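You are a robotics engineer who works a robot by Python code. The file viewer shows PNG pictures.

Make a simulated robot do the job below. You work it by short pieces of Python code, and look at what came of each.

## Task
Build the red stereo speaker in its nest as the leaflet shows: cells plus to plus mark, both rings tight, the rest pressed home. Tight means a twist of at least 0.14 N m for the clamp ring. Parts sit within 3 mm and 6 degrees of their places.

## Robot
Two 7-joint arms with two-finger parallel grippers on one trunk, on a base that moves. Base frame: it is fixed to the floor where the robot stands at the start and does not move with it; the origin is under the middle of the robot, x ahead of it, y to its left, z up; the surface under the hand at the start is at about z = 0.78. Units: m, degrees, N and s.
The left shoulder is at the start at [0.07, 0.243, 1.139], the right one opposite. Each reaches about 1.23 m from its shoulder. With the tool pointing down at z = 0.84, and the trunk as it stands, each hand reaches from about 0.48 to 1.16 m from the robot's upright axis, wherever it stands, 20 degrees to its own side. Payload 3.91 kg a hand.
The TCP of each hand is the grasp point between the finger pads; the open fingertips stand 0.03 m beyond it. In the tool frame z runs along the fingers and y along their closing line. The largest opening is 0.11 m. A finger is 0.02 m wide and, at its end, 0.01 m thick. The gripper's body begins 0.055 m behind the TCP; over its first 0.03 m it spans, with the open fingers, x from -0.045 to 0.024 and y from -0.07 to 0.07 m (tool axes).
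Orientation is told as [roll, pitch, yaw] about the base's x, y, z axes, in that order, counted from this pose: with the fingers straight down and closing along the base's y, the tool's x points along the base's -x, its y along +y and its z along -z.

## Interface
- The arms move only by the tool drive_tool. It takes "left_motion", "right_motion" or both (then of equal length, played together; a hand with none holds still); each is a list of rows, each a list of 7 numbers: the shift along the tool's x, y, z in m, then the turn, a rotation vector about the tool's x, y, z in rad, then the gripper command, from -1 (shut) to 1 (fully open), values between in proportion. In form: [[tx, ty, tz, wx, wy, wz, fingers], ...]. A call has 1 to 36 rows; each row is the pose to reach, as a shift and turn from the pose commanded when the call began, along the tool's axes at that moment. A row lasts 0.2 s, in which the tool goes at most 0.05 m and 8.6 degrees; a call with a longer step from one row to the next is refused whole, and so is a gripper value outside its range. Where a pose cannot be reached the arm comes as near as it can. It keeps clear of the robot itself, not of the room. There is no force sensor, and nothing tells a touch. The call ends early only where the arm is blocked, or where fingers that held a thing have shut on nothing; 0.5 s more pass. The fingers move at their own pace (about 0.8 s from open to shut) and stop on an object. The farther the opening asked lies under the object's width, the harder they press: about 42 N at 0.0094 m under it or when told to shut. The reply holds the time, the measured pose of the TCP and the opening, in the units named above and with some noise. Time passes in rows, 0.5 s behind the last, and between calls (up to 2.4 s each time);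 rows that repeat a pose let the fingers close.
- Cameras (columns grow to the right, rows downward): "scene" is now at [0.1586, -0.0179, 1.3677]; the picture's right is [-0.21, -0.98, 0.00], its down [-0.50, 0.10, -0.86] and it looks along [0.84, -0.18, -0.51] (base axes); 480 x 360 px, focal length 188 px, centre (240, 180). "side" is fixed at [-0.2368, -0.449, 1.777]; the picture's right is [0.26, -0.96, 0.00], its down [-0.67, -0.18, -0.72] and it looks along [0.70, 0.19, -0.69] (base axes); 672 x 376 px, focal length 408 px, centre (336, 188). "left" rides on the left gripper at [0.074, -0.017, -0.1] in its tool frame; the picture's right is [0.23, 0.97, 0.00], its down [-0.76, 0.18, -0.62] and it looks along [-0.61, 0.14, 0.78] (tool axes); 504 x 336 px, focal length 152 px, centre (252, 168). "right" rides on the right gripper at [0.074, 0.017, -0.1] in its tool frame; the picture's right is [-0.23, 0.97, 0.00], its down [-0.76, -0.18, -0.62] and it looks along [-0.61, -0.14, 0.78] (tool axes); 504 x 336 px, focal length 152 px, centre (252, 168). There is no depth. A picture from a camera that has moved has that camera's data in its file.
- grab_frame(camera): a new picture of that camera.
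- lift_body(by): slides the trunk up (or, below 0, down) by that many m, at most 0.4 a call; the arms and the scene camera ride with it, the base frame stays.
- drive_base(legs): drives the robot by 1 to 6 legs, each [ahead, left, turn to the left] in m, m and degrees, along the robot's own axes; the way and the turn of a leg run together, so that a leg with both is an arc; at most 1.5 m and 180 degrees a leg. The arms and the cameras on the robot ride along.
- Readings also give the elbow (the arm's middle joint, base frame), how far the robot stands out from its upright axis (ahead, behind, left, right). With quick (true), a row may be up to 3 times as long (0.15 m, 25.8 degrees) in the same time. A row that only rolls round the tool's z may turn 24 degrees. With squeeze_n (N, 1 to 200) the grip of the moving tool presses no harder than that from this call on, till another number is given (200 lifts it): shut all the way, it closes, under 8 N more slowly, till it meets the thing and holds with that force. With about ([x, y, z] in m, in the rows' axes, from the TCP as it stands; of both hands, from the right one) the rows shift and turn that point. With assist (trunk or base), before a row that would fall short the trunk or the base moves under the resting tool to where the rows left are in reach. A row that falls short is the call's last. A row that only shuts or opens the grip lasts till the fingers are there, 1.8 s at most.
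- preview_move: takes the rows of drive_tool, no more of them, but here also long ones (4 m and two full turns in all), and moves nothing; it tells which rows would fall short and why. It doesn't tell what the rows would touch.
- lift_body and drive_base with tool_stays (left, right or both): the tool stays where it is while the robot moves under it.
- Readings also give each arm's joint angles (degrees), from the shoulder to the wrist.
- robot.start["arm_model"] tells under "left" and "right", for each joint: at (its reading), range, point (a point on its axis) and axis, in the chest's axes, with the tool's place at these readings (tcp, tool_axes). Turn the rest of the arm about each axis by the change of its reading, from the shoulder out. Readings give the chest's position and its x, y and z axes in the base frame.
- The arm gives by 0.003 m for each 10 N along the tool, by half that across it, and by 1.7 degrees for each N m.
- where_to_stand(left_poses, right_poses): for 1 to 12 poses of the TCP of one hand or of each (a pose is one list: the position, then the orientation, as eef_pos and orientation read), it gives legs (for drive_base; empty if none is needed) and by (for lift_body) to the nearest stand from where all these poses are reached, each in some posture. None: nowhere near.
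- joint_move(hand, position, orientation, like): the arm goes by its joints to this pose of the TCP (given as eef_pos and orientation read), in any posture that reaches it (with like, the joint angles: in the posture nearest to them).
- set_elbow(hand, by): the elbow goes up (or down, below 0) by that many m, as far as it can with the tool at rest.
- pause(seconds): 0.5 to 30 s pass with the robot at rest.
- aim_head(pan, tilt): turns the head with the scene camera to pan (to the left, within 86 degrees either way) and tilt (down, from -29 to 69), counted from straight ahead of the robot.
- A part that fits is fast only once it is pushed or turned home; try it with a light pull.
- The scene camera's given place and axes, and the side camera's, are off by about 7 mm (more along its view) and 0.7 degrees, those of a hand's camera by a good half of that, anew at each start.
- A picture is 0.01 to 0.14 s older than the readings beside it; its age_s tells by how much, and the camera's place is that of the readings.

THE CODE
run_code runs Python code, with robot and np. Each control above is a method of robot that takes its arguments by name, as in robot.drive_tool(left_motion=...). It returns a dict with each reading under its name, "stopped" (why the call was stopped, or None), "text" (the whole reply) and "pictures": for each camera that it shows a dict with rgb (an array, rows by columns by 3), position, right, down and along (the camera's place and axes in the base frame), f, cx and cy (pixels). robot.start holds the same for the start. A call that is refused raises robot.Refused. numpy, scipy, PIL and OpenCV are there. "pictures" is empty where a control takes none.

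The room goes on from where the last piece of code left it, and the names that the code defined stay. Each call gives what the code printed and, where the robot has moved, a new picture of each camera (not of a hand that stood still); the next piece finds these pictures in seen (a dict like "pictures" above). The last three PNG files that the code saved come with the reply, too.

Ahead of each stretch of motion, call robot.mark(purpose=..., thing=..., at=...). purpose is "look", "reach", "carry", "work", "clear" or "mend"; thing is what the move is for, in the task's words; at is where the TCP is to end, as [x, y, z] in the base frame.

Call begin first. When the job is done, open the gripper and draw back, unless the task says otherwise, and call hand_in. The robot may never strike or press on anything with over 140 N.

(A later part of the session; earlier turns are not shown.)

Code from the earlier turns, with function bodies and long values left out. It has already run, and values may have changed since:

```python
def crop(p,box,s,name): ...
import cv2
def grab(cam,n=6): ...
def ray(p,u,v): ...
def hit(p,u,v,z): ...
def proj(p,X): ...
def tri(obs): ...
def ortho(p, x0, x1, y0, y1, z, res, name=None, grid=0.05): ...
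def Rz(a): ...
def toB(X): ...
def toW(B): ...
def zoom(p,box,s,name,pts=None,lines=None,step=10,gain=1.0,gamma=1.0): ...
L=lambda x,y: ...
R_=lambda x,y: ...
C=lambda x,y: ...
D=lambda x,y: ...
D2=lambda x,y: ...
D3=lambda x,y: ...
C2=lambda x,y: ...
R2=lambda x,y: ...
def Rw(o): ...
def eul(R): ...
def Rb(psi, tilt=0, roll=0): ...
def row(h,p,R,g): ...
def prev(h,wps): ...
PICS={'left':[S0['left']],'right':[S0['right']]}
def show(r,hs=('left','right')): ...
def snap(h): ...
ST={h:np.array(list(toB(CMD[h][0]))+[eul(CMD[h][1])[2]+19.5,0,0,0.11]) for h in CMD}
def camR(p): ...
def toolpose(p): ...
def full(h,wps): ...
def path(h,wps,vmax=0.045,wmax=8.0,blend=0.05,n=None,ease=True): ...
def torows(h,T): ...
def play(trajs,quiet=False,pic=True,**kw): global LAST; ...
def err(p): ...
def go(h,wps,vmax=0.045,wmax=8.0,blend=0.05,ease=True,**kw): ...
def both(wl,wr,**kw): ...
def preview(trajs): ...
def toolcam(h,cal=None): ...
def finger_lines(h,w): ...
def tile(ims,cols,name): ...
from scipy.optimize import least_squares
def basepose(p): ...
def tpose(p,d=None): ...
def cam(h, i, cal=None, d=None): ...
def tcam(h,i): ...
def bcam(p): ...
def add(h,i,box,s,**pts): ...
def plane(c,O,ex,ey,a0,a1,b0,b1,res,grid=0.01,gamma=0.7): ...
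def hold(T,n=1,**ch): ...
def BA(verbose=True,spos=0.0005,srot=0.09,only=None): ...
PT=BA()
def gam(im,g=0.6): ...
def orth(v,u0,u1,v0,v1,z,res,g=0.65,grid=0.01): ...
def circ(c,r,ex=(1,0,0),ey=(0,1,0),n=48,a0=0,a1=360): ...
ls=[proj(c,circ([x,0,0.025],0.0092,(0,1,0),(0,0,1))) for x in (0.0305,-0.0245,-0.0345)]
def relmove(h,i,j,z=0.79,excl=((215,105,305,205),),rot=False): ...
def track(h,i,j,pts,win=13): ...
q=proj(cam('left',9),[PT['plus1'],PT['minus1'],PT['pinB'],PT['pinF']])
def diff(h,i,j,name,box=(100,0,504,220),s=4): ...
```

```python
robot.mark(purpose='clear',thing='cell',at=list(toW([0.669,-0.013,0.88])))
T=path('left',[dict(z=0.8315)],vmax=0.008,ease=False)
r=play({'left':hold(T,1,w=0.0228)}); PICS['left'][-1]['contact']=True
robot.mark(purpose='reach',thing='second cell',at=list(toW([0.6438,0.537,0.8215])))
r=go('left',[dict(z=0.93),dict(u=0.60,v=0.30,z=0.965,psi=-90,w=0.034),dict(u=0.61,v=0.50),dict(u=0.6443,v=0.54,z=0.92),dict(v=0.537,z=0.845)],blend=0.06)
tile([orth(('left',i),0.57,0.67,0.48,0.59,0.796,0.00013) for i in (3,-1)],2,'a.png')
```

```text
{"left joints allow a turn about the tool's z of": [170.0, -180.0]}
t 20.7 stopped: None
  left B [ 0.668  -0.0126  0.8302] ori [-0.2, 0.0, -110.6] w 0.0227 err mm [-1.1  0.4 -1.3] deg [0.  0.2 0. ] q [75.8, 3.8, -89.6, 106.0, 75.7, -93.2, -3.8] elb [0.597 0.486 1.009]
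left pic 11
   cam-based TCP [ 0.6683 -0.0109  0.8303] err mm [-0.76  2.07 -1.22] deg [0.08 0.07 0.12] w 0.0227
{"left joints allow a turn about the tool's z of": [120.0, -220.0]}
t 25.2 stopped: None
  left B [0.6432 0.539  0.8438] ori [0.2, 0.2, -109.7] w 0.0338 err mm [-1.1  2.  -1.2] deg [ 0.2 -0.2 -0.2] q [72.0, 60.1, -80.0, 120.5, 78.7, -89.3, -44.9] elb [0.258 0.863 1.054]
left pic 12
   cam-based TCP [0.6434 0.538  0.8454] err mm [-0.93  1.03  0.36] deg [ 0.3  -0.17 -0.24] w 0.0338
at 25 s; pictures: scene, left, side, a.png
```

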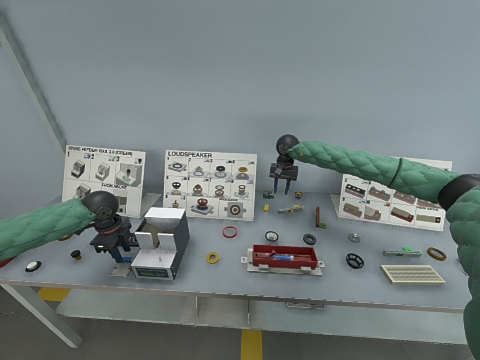

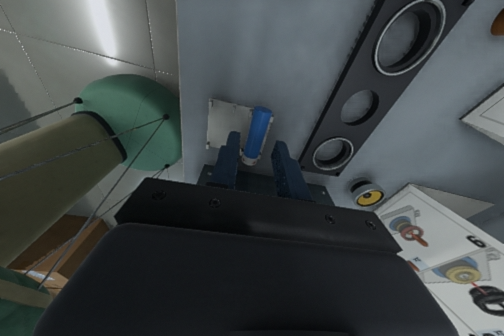

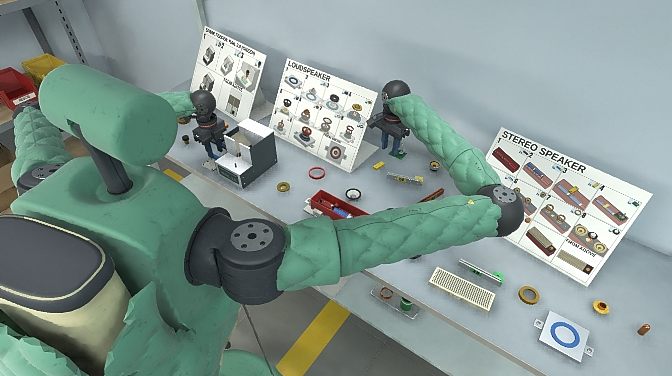

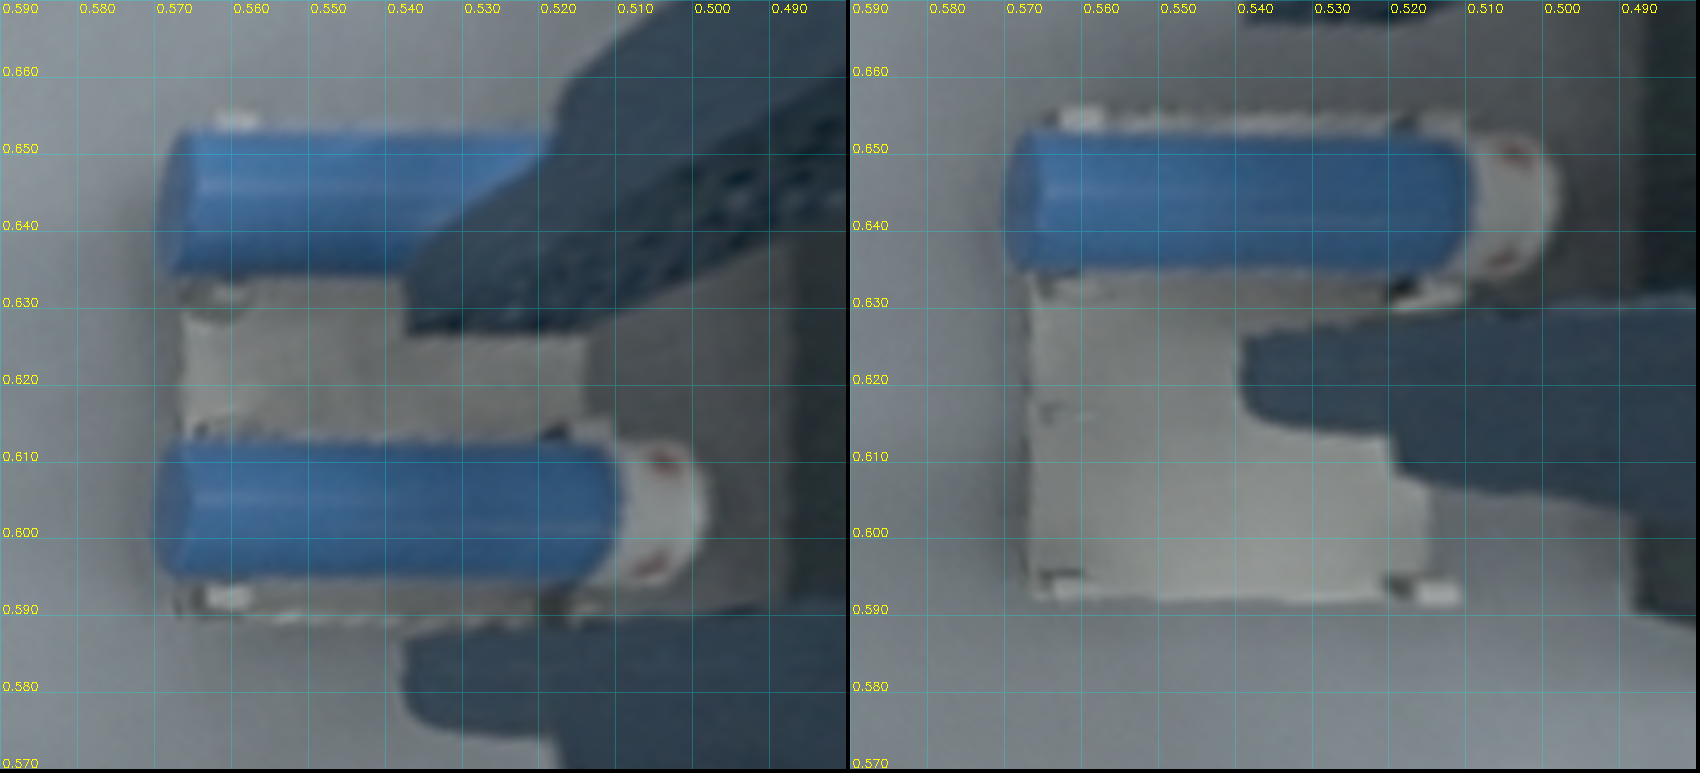

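```python
r=play({'left':hold(path('left',[dict(z=0.822,v=0.5366)],vmax=0.02),1,w=0)})
assert 0.015<r['left_width']<0.019
robot.mark(purpose='carry',thing='second cell',at=list(toW([0.670,0.0586,0.831])))
r=go('left',[dict(z=0.99),dict(u=0.635,v=0.30),dict(u=0.6704,v=0.058,z=0.92,psi=-91.1),dict(z=0.870)],blend=0.045)
tile([orth(('left',i),0.62,0.72,-0.03,0.15,0.7927,0.00014,0.6) for i in (6,-1)],1,'a.png')
tile([zoom(PICS['left'][i],(210,60,320,190),7,None,gamma=0.6,lines=ls[:2]) for i in (6,-1)],2,'b.png')
print(track('left',4,13,[(265,116),(254,172)]))
```

```text
{"left joints allow a turn about the tool's z of": [120.0, -220.0]}
t 26.8 stopped: None
  left B [0.6432 0.5364 0.8213] ori [0.1, 0.1, -109.7] w 0.0168 err mm [-1.1 -0.2 -0.7] deg [ 0.1 -0.1 -0.2] q [70.3, 59.7, -80.7, 119.8, 77.0, -87.9, -45.1] elb [0.257 0.863 1.046]
left pic 13
   cam-based TCP [0.6441 0.537  0.8214] err mm [-0.23  0.37 -0.6 ] deg [ 0.24 -0.04 -0.19] w 0.0168
{"left joints allow a turn about the tool's z of": [160.0, -180.0]}
t 31.6 stopped: None
  left B [0.6699 0.0582 0.8685] ori [0.1, 0.2, -110.6] w 0.0168 err mm [-0.5  0.2 -1.5] deg [ 0.2 -0.1 -0. ] q [77.6, 11.0, -86.6, 111.7, 78.3, -95.4, -5.9] elb [0.58  0.551 1.025]
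left pic 14
   cam-based TCP [0.6691 0.0584 0.8687] err mm [-1.28  0.45 -1.28] deg [ 0.32 -0.1  -0.14] w 0.0168
[[0.9786 0.335 ]
 [0.61   0.4966]]
at 32 s; pictures: scene, left, side, a.png, b.png
```

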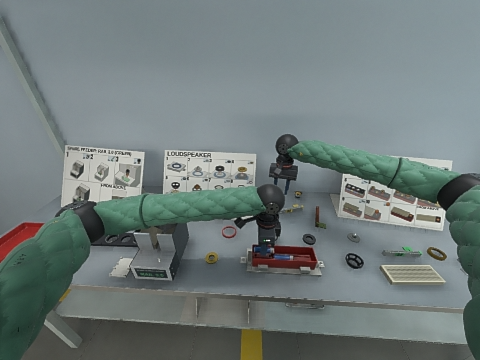

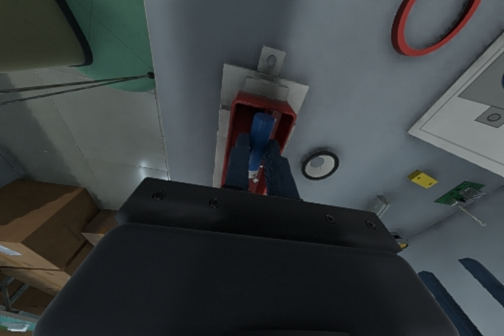

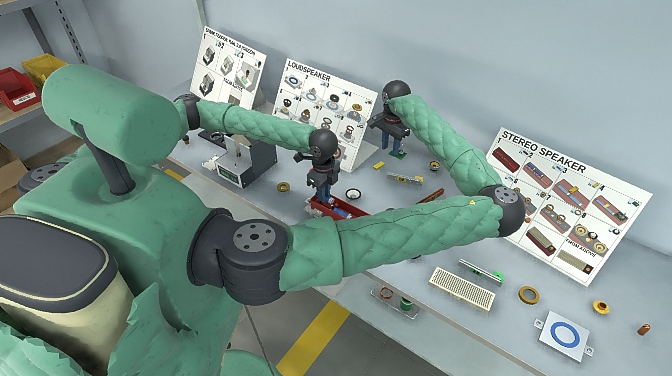

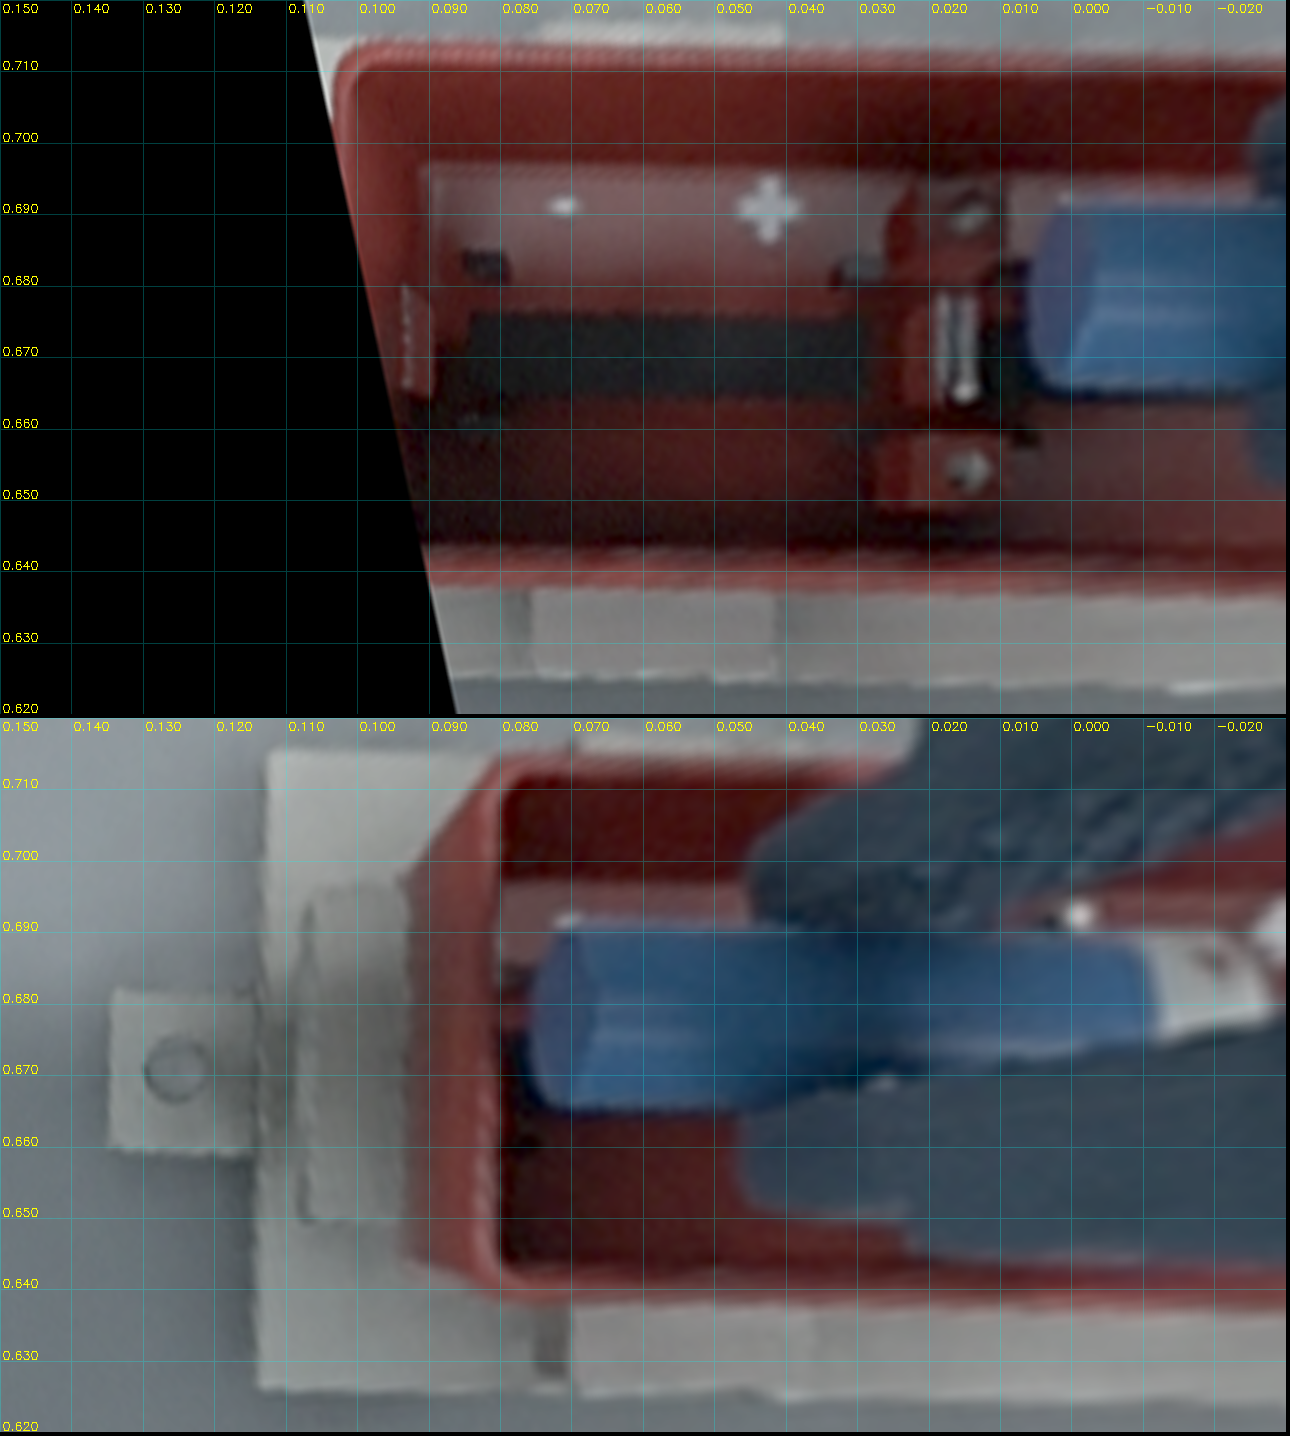

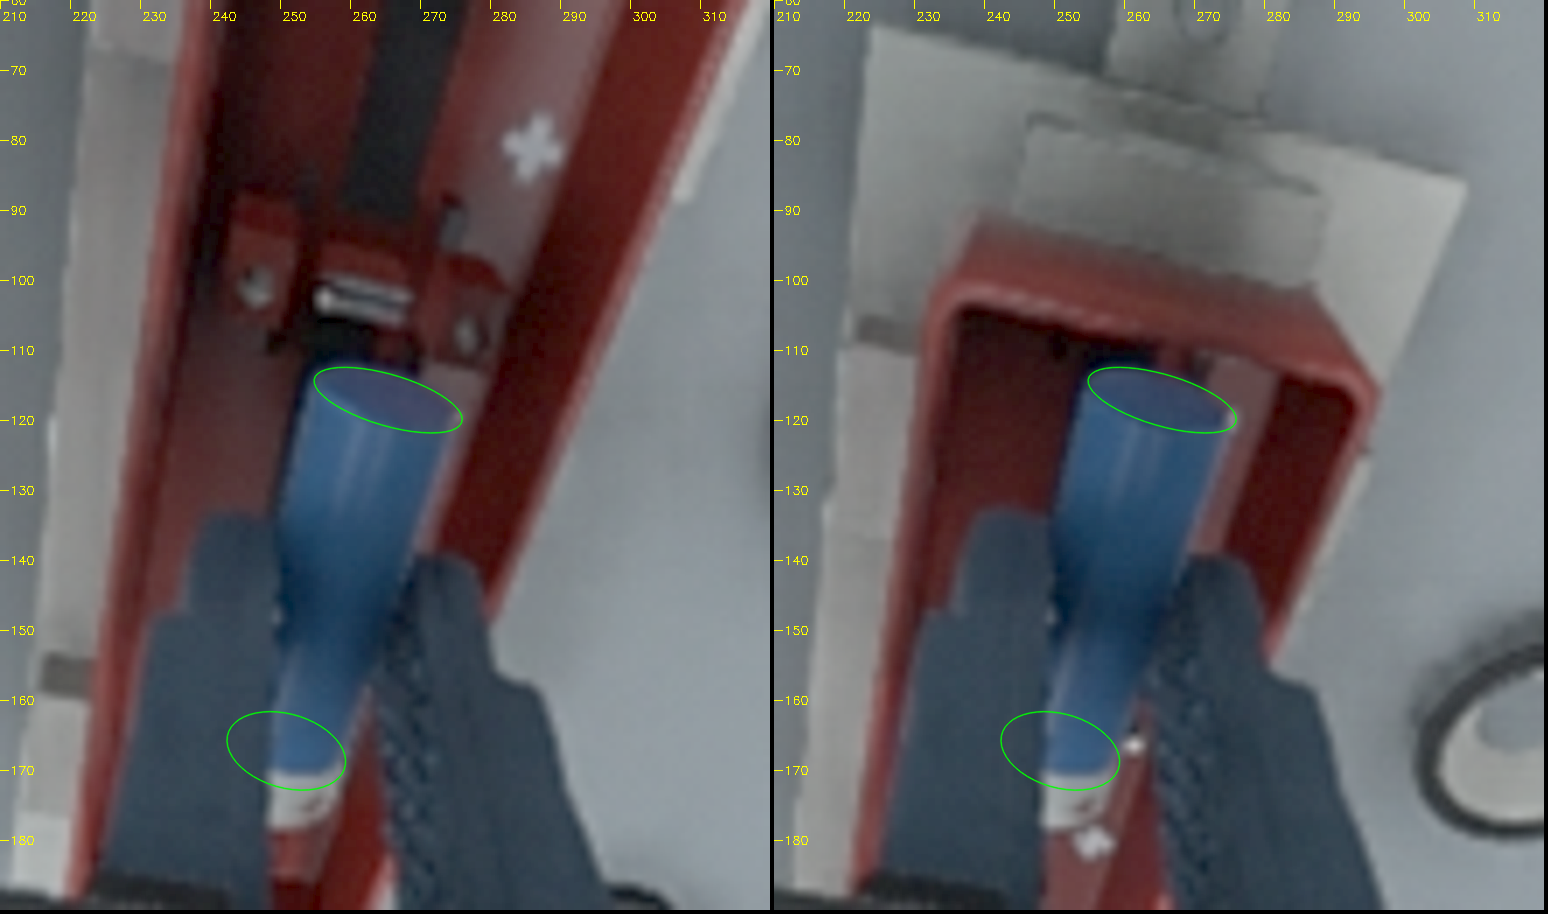

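```python
robot.mark(purpose='work',thing='second cell',at=list(toW([0.670,0.0586,0.831])))
def chain(h,*segs):
    keep=ST[h].copy(); out=[]
    for wps,kw in segs:
        T=path(h,wps,**kw); out.append(T); ST[h]=T[-1].copy()
    ST[h]=keep; return np.vstack(out)
T=chain('left',([dict(u=0.6705,v=0.0586,z=0.862),dict(z=0.845)],dict(vmax=0.012,ease=False)),([dict(z=0.8205)],dict(vmax=0.005,ease=False)))
r=play({'left':T}); PICS['left'][-1]['contact']=True
tile([zoom(PICS['left'][i],(210,60,320,190),7,None,gamma=0.6,lines=ls[:2]) for i in (-2,-1)],2,'a.png')
```

```text
{"left joints allow a turn about the tool's z of": [160.0, -190.0]}
t 33.5 stopped: None
  left B [0.6707 0.0586 0.8308] ori [0.2, 0.1, -110.6] w 0.0168 err mm [ 0.2  0.  10.3] deg [ 0.1 -0.2 -0. ] q [75.8, 11.2, -89.1, 110.7, 75.6, -93.1, -6.7] elb [0.575 0.552 1.006]
left pic 15
   cam-based TCP [0.6696 0.0592 0.8296] err mm [-0.91  0.6   9.09] deg [ 0.2  -0.19 -0.12] w 0.0168
at 34 s; pictures: scene, left, side, a.png
```

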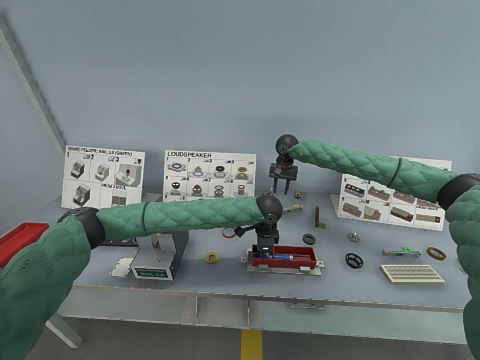

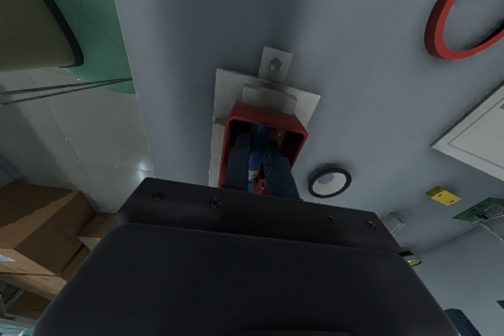

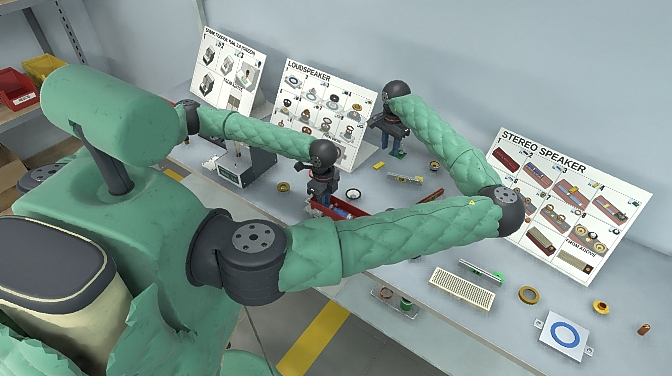

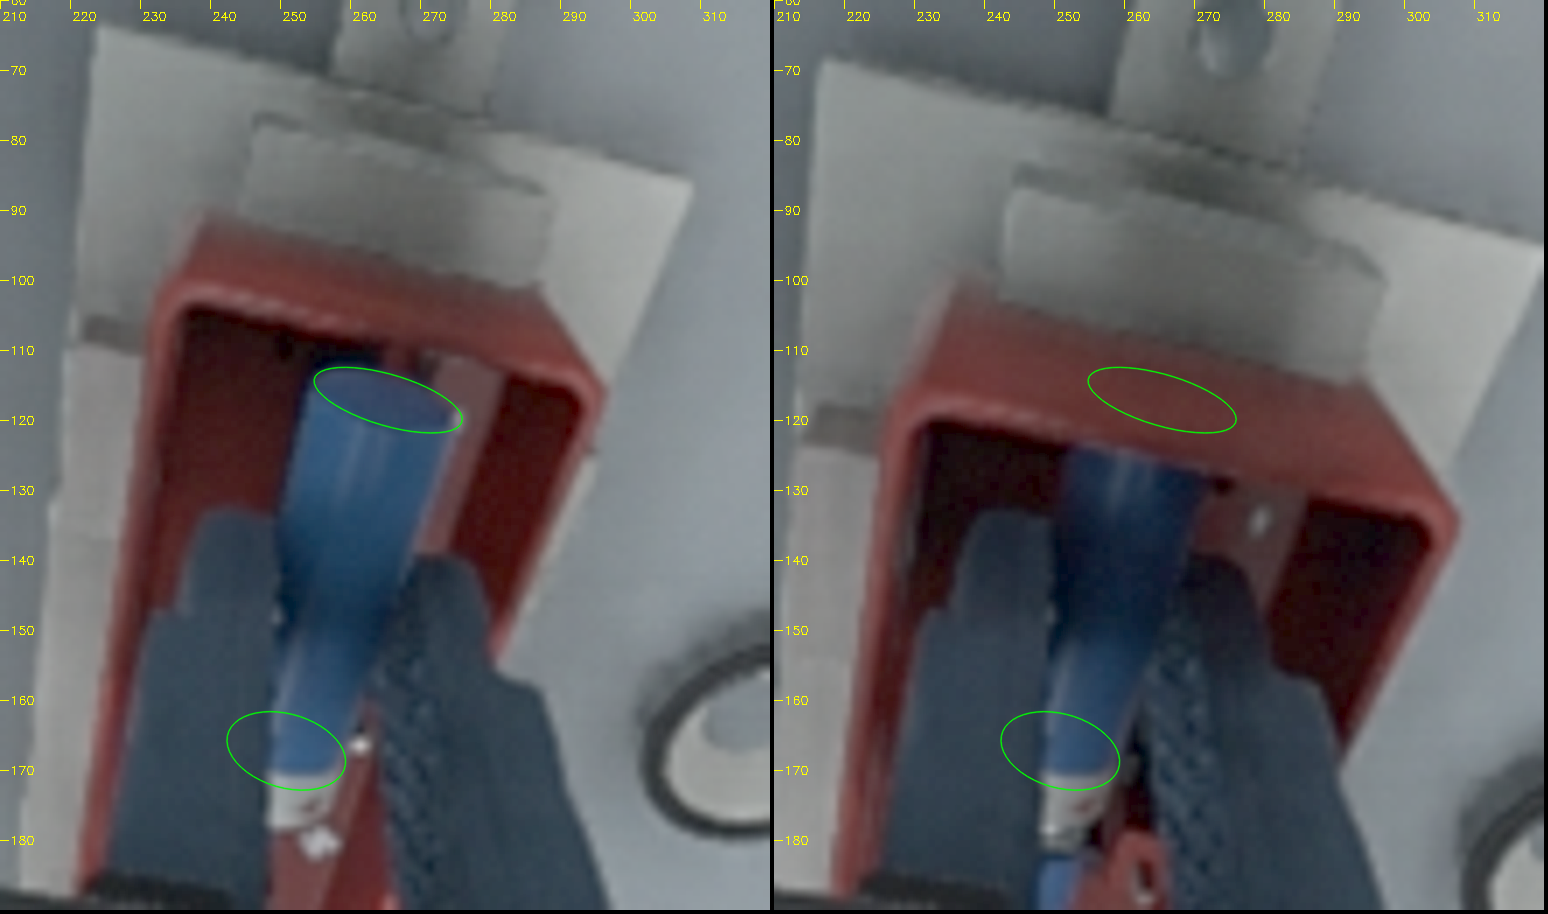

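```python
r=go('left',[dict(z=0.8335)],vmax=0.007,ease=False); PICS['left'][-1]['contact']=True
relmove('left',-2,-1,excl=((210,95,315,205),))
diff('left',-2,-1,'a.png');
```

```text
{"left joints allow a turn about the tool's z of": [160.0, -190.0]}
t 34.4 stopped: None
  left B [0.6708 0.0593 0.8324] ori [0.0, 0.2, -110.6] w 0.0168 err mm [ 0.3  0.7 -1.1] deg [ 0.2 -0.   0. ] q [76.0, 11.2, -88.9, 110.9, 75.9, -93.5, -6.5] elb [0.578 0.554 1.01 ]
left pic 16
   cam-based TCP [0.6697 0.059  0.8327] err mm [-0.82  0.4  -0.82] deg [ 0.35 -0.15 -0.13] w 0.0168
   seen move mm [0.22 0.13 1.37] n 73 med res 0.35
at 34 s; pictures: scene, side, a.png
```

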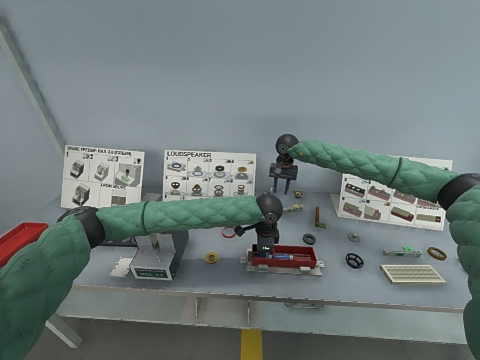

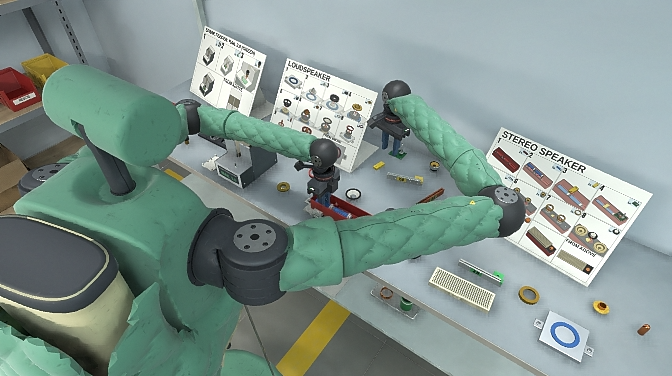

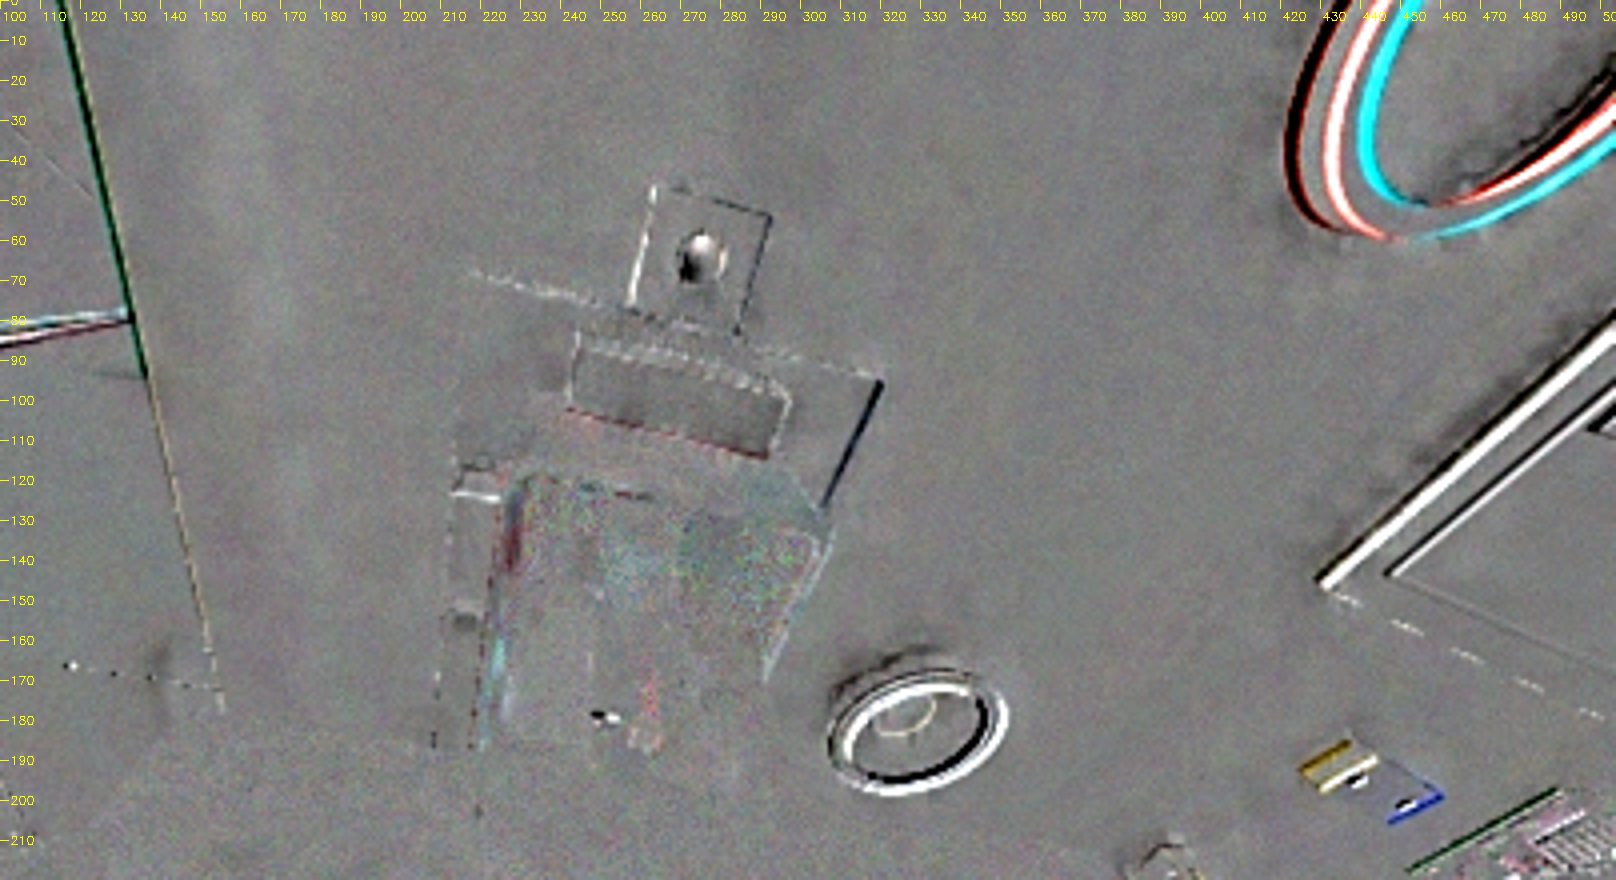

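```python
tile([zoom(PICS[h][2],(0,200,504,336),3.4,None,gamma=0.55,step=20) for h in ('left','right')],1,'a.png')
tile([orth(('right',2),0.86,1.14,-0.2,0.12,0.7875,0.00035,0.8,0.02),orth(('right',1),0.86,1.14,-0.2,0.12,0.782,0.00035,0.8,0.02)],2,'b.png')
sc=snap('scene');sd=snap('side')
tile([zoom(sc,(262,125,312,205),11,None,gamma=0.7),zoom(sc,(240,185,300,265),11,None,gamma=0.7),zoom(sd,(365,75,420,155),11,None,gamma=0.7)],3,'c.png')
```

```text
at 34 s; pictures: a.png, b.png, c.png
```

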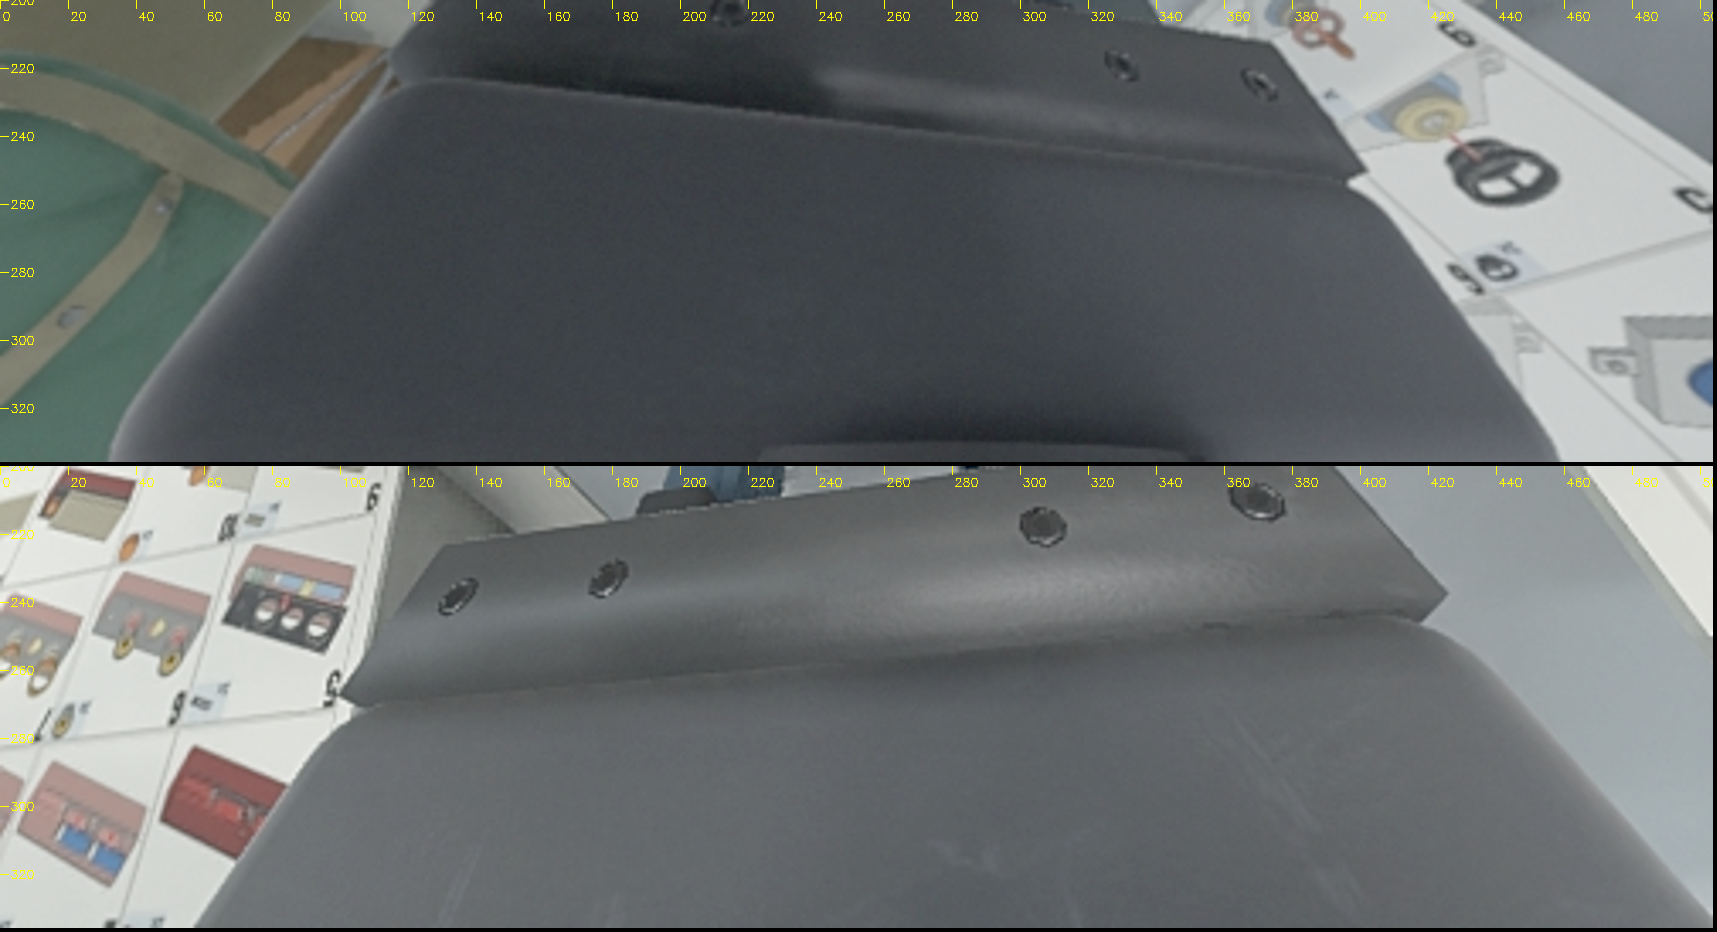

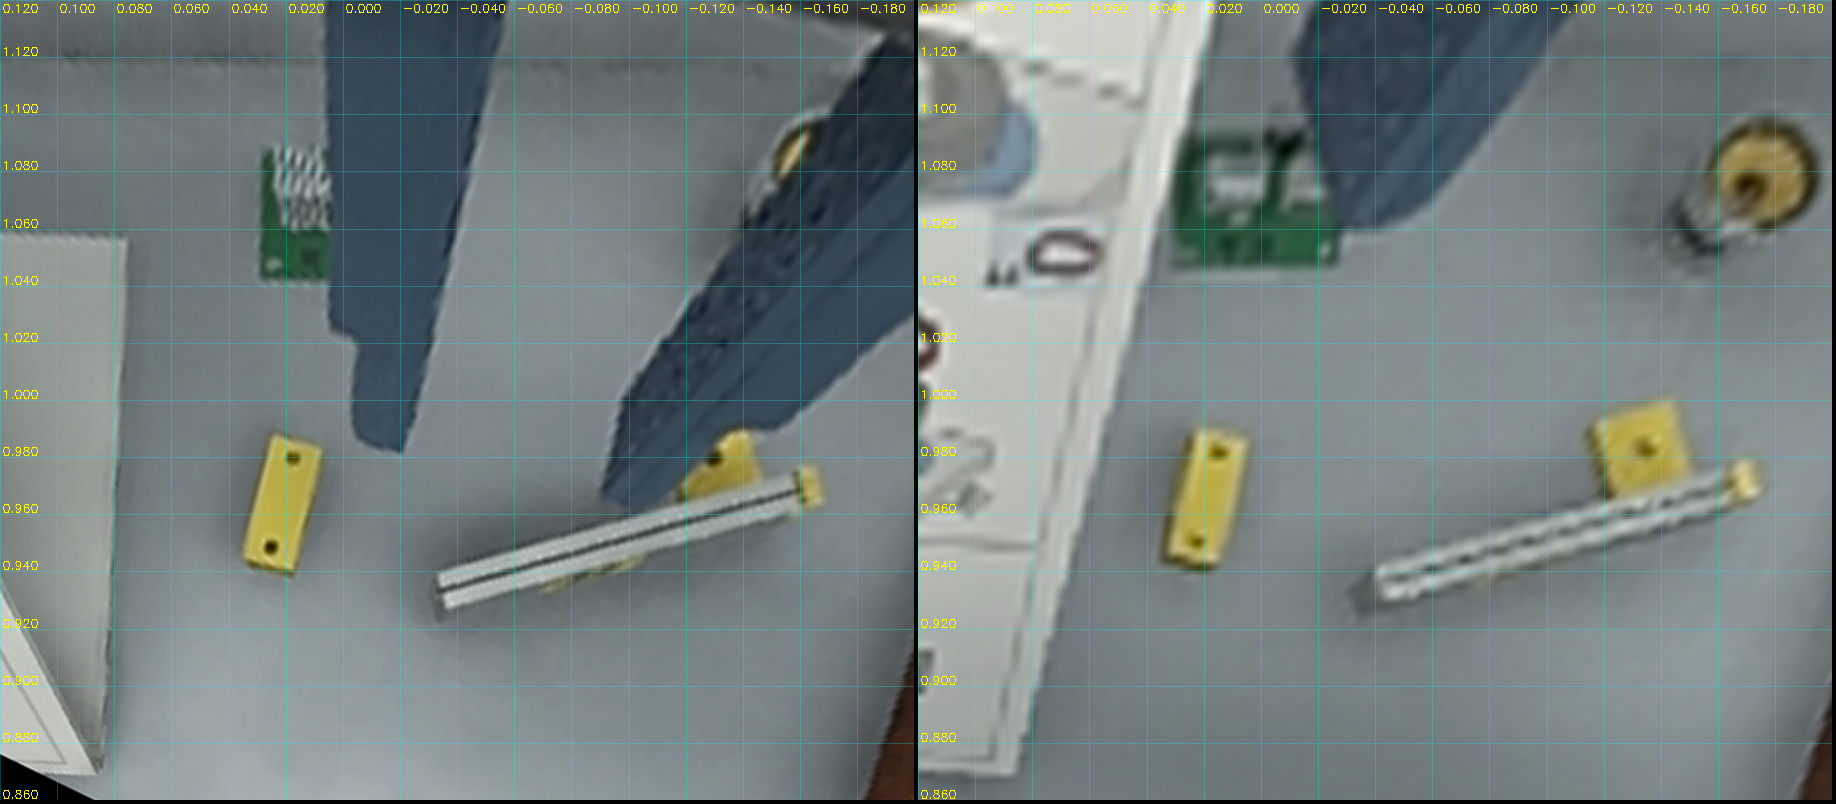

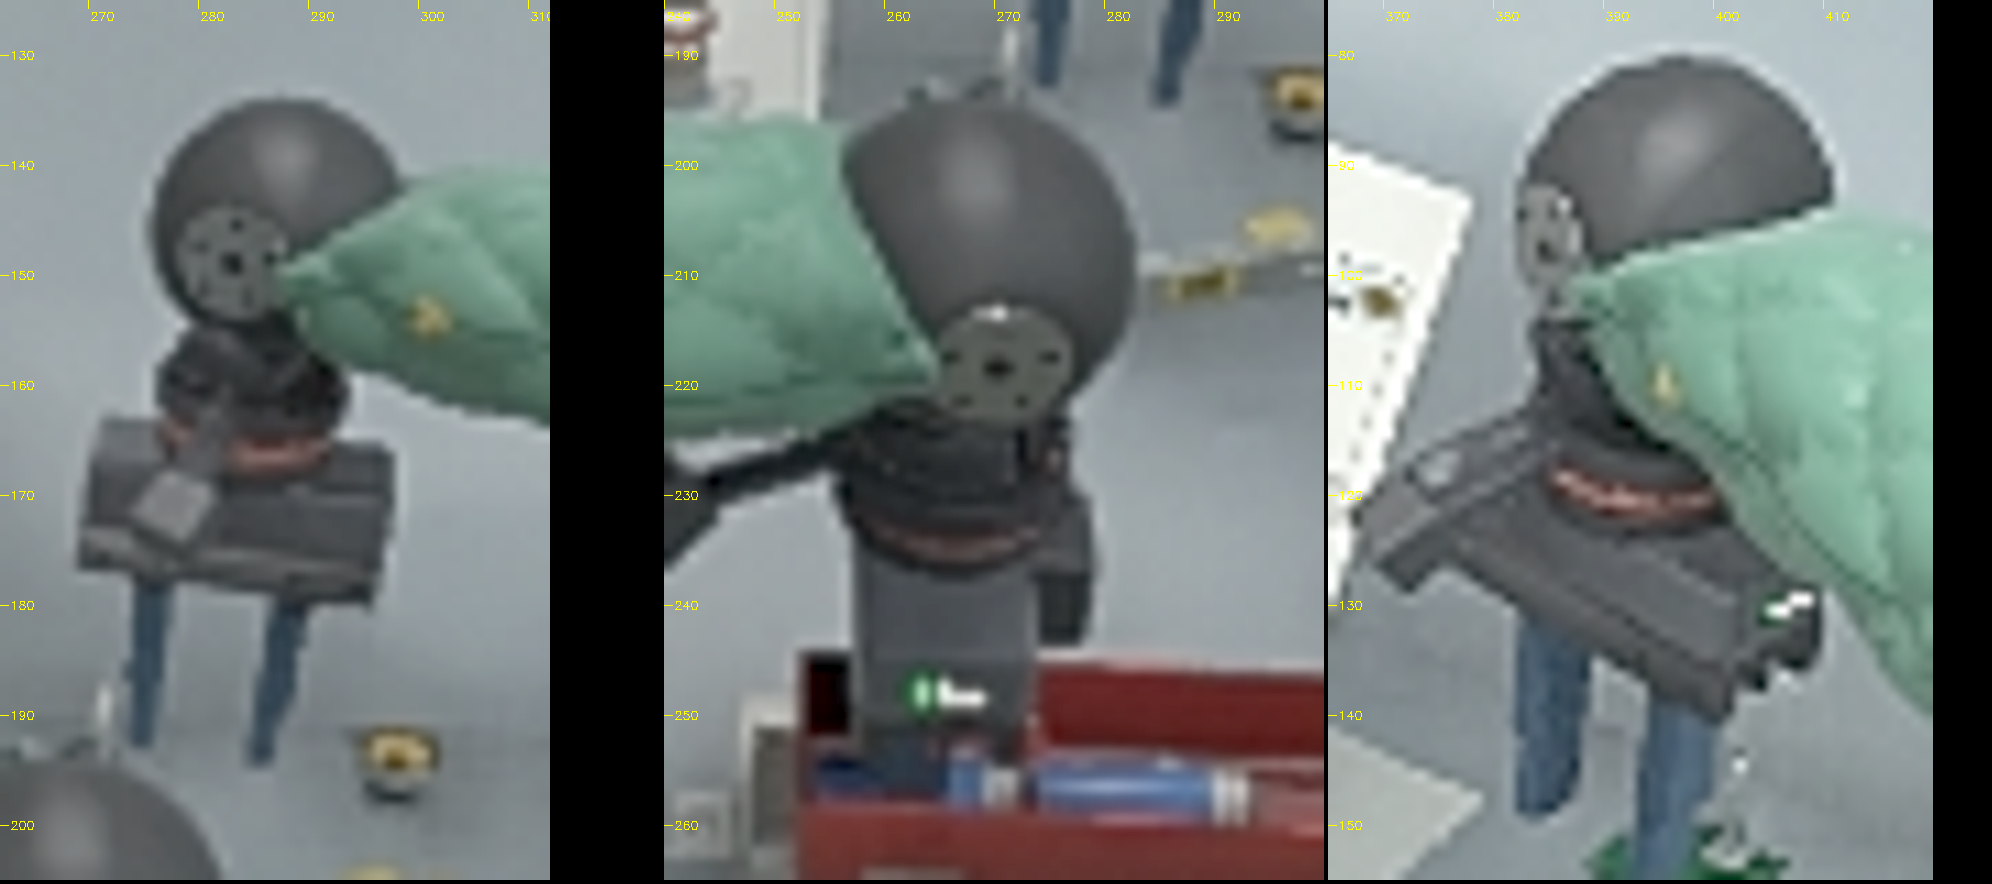

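```python
cl,cr=toolcam('left'),toolcam('right')
def xy_int(a,ua,b,ub):
    da,db=ray(a,*ua)[:2],ray(b,*ub)[:2]
    t=np.linalg.solve(np.c_[da,-db],(b['position']-a['position'])[:2]); return a['position'][:2]+t[0]*da
print('upper box -y corner',xy_int(cl,(220/3.4,200+282/3.4),cr,(260/3.4,200+(830-466)/3.4)))
print('upper box +y corner',xy_int(cl,(1475/3.4,200+335/3.4),cr,(1600/3.4,200+(793-466)/3.4)))
print('rail',tri([(cl,402,250.5),(cr,426,237.4)]),tri([(cl,114,217),(cr,100,267)]),tri([(cl,374,212.5),(cr,382,189)]))
c=cam('right',2)
print('leaflet foot back',hit(c,80+1281/5,741/5,0.783),'wall',hit(c,80+1500/5,812/5,0.78),hit(c,80+900/5,985/5,0.78))
# leaflet right edge: rays of two views
c1=cam('right',1)
n1=np.cross(ray(c,80+1224/5,60/5),ray(c,80+1700/5,712/5))
a=proj(c1,[1.14,0.12-(1213-918)*0.00035,0.782]);b=proj(c1,[1.14-773*0.00035,0.12-(1016-918)*0.00035,0.782])
n2=np.cross(ray(c1,*a),ray(c1,*b)); d=np.cross(n1,n2); d/=d[2]; print('edge dir',d)
for z in (0.86,0.89,0.92,0.95,1.0,1.04): print(PT['l3']+d*(z-PT['l3'][2]))
```

```text
upper box -y corner [ 0.0212 -0.0547]
upper box +y corner [0.0217 0.0537]
rail (array([ 0.0218,  0.0552, -0.0733]), [array([-0.1, -0.1]), array([0.1, 0.2])]) (array([ 0.0224, -0.0547, -0.0735]), [array([ 0.1, -0.5]), array([-0. ,  0.4])]) (array([ 0.0218,  0.0551, -0.0546]), [array([0. , 0.1]), array([-0. , -0.1])])
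leaflet foot back [1.0594 0.0769 0.783 ] wall [1.1333 0.1515 0.78  ] [ 1.1262 -0.1053  0.78  ]
edge dir [ 0.5938 -0.0279  1.    ]
[0.9156 0.0856 0.86  ]
[0.9334 0.0847 0.89  ]
[0.9512 0.0839 0.92  ]
[0.969 0.083 0.95 ]
[0.9987 0.0817 1.    ]
[1.0224 0.0805 1.04  ]
at 34 s; pictures: none, as the robot has not moved
```

```python
robot.mark(purpose='clear',thing='second cell',at=list(toW([0.670,0.0586,0.88])))
T=path('left',[dict(z=0.8315)],vmax=0.008,ease=False)
r=play({'left':hold(T,1,w=0.0228)}); PICS['left'][-1]['contact']=True
robot.mark(purpose='reach',thing='yellow cell clip',at=list(toW([0.9634,0.0183,0.812])))
T=both([dict(z=0.95),dict(u=0.68,v=0.27,z=0.995,w=0.05),dict(u=0.7365,v=0.61,z=0.995,psi=-90,w=0.08),dict(z=0.87)],
       [dict(u=0.9634,v=0.012,z=0.88,psi=-12.5),dict(v=0.018,z=0.835)])
r=play(T)
zoom(PICS['right'][-1],(150,60,400,220),6.5,'a.png',gamma=0.8)
tile([orth(('right',-1),0.92,1.01,-0.03,0.07,0.7875,0.00012)],1,'b.png')
```

```text
{"left joints allow a turn about the tool's z of": [160.0, -190.0]}
t 35.3 stopped: None
  left B [0.6704 0.0609 0.8307] ori [0.0, 0.2, -110.6] w 0.0229 err mm [-0.1  2.3 -0.8] deg [ 0.2 -0.   0. ] q [75.9, 11.3, -88.9, 110.9, 75.8, -93.4, -6.6] elb [0.577 0.552 1.007]
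left pic 17
   cam-based TCP [0.6709 0.0593 0.8307] err mm [ 0.41  0.66 -0.82] deg [ 0.32  0.02 -0.09] w 0.0229
{"left joints allow a turn about the tool's z of": [110.0, -230.0], "right joints allow a turn about the tool's z of": [280.0, -60.0]}
t 40.3 stopped: None
  left B [0.7354 0.6105 0.8682] ori [-0.1, -0.1, -109.4] w 0.0807 err mm [-1.1  0.5 -1.8] deg [-0.1  0.1  0.1] q [75.2, 56.6, -78.5, 105.6, 81.6, -90.8, -56.4] elb [0.29  0.855 1.063]
  right B [0.9642 0.0185 0.8343] ori [-0.3, 0.2, -32.0] w 0.0361 err mm [ 0.8  0.5 -0.7] deg [-0.25  0.26  0.  ] q [79.2, 49.2, -85.9, 94.1, -97.7, 86.1, -108.2] elb [ 0.671 -0.394  1.069]
left pic 18
   cam-based TCP [0.737  0.6104 0.8689] err mm [ 0.48  0.38 -1.08] deg [0.06 0.01 0.09] w 0.0807
right pic 3
   cam-based TCP [0.9642 0.0184 0.8346] err mm [ 0.8   0.44 -0.43] deg [-0.18  0.2  -0.07] w 0.0361
at 40 s; pictures: scene, right, left, side, a.png, b.png
```

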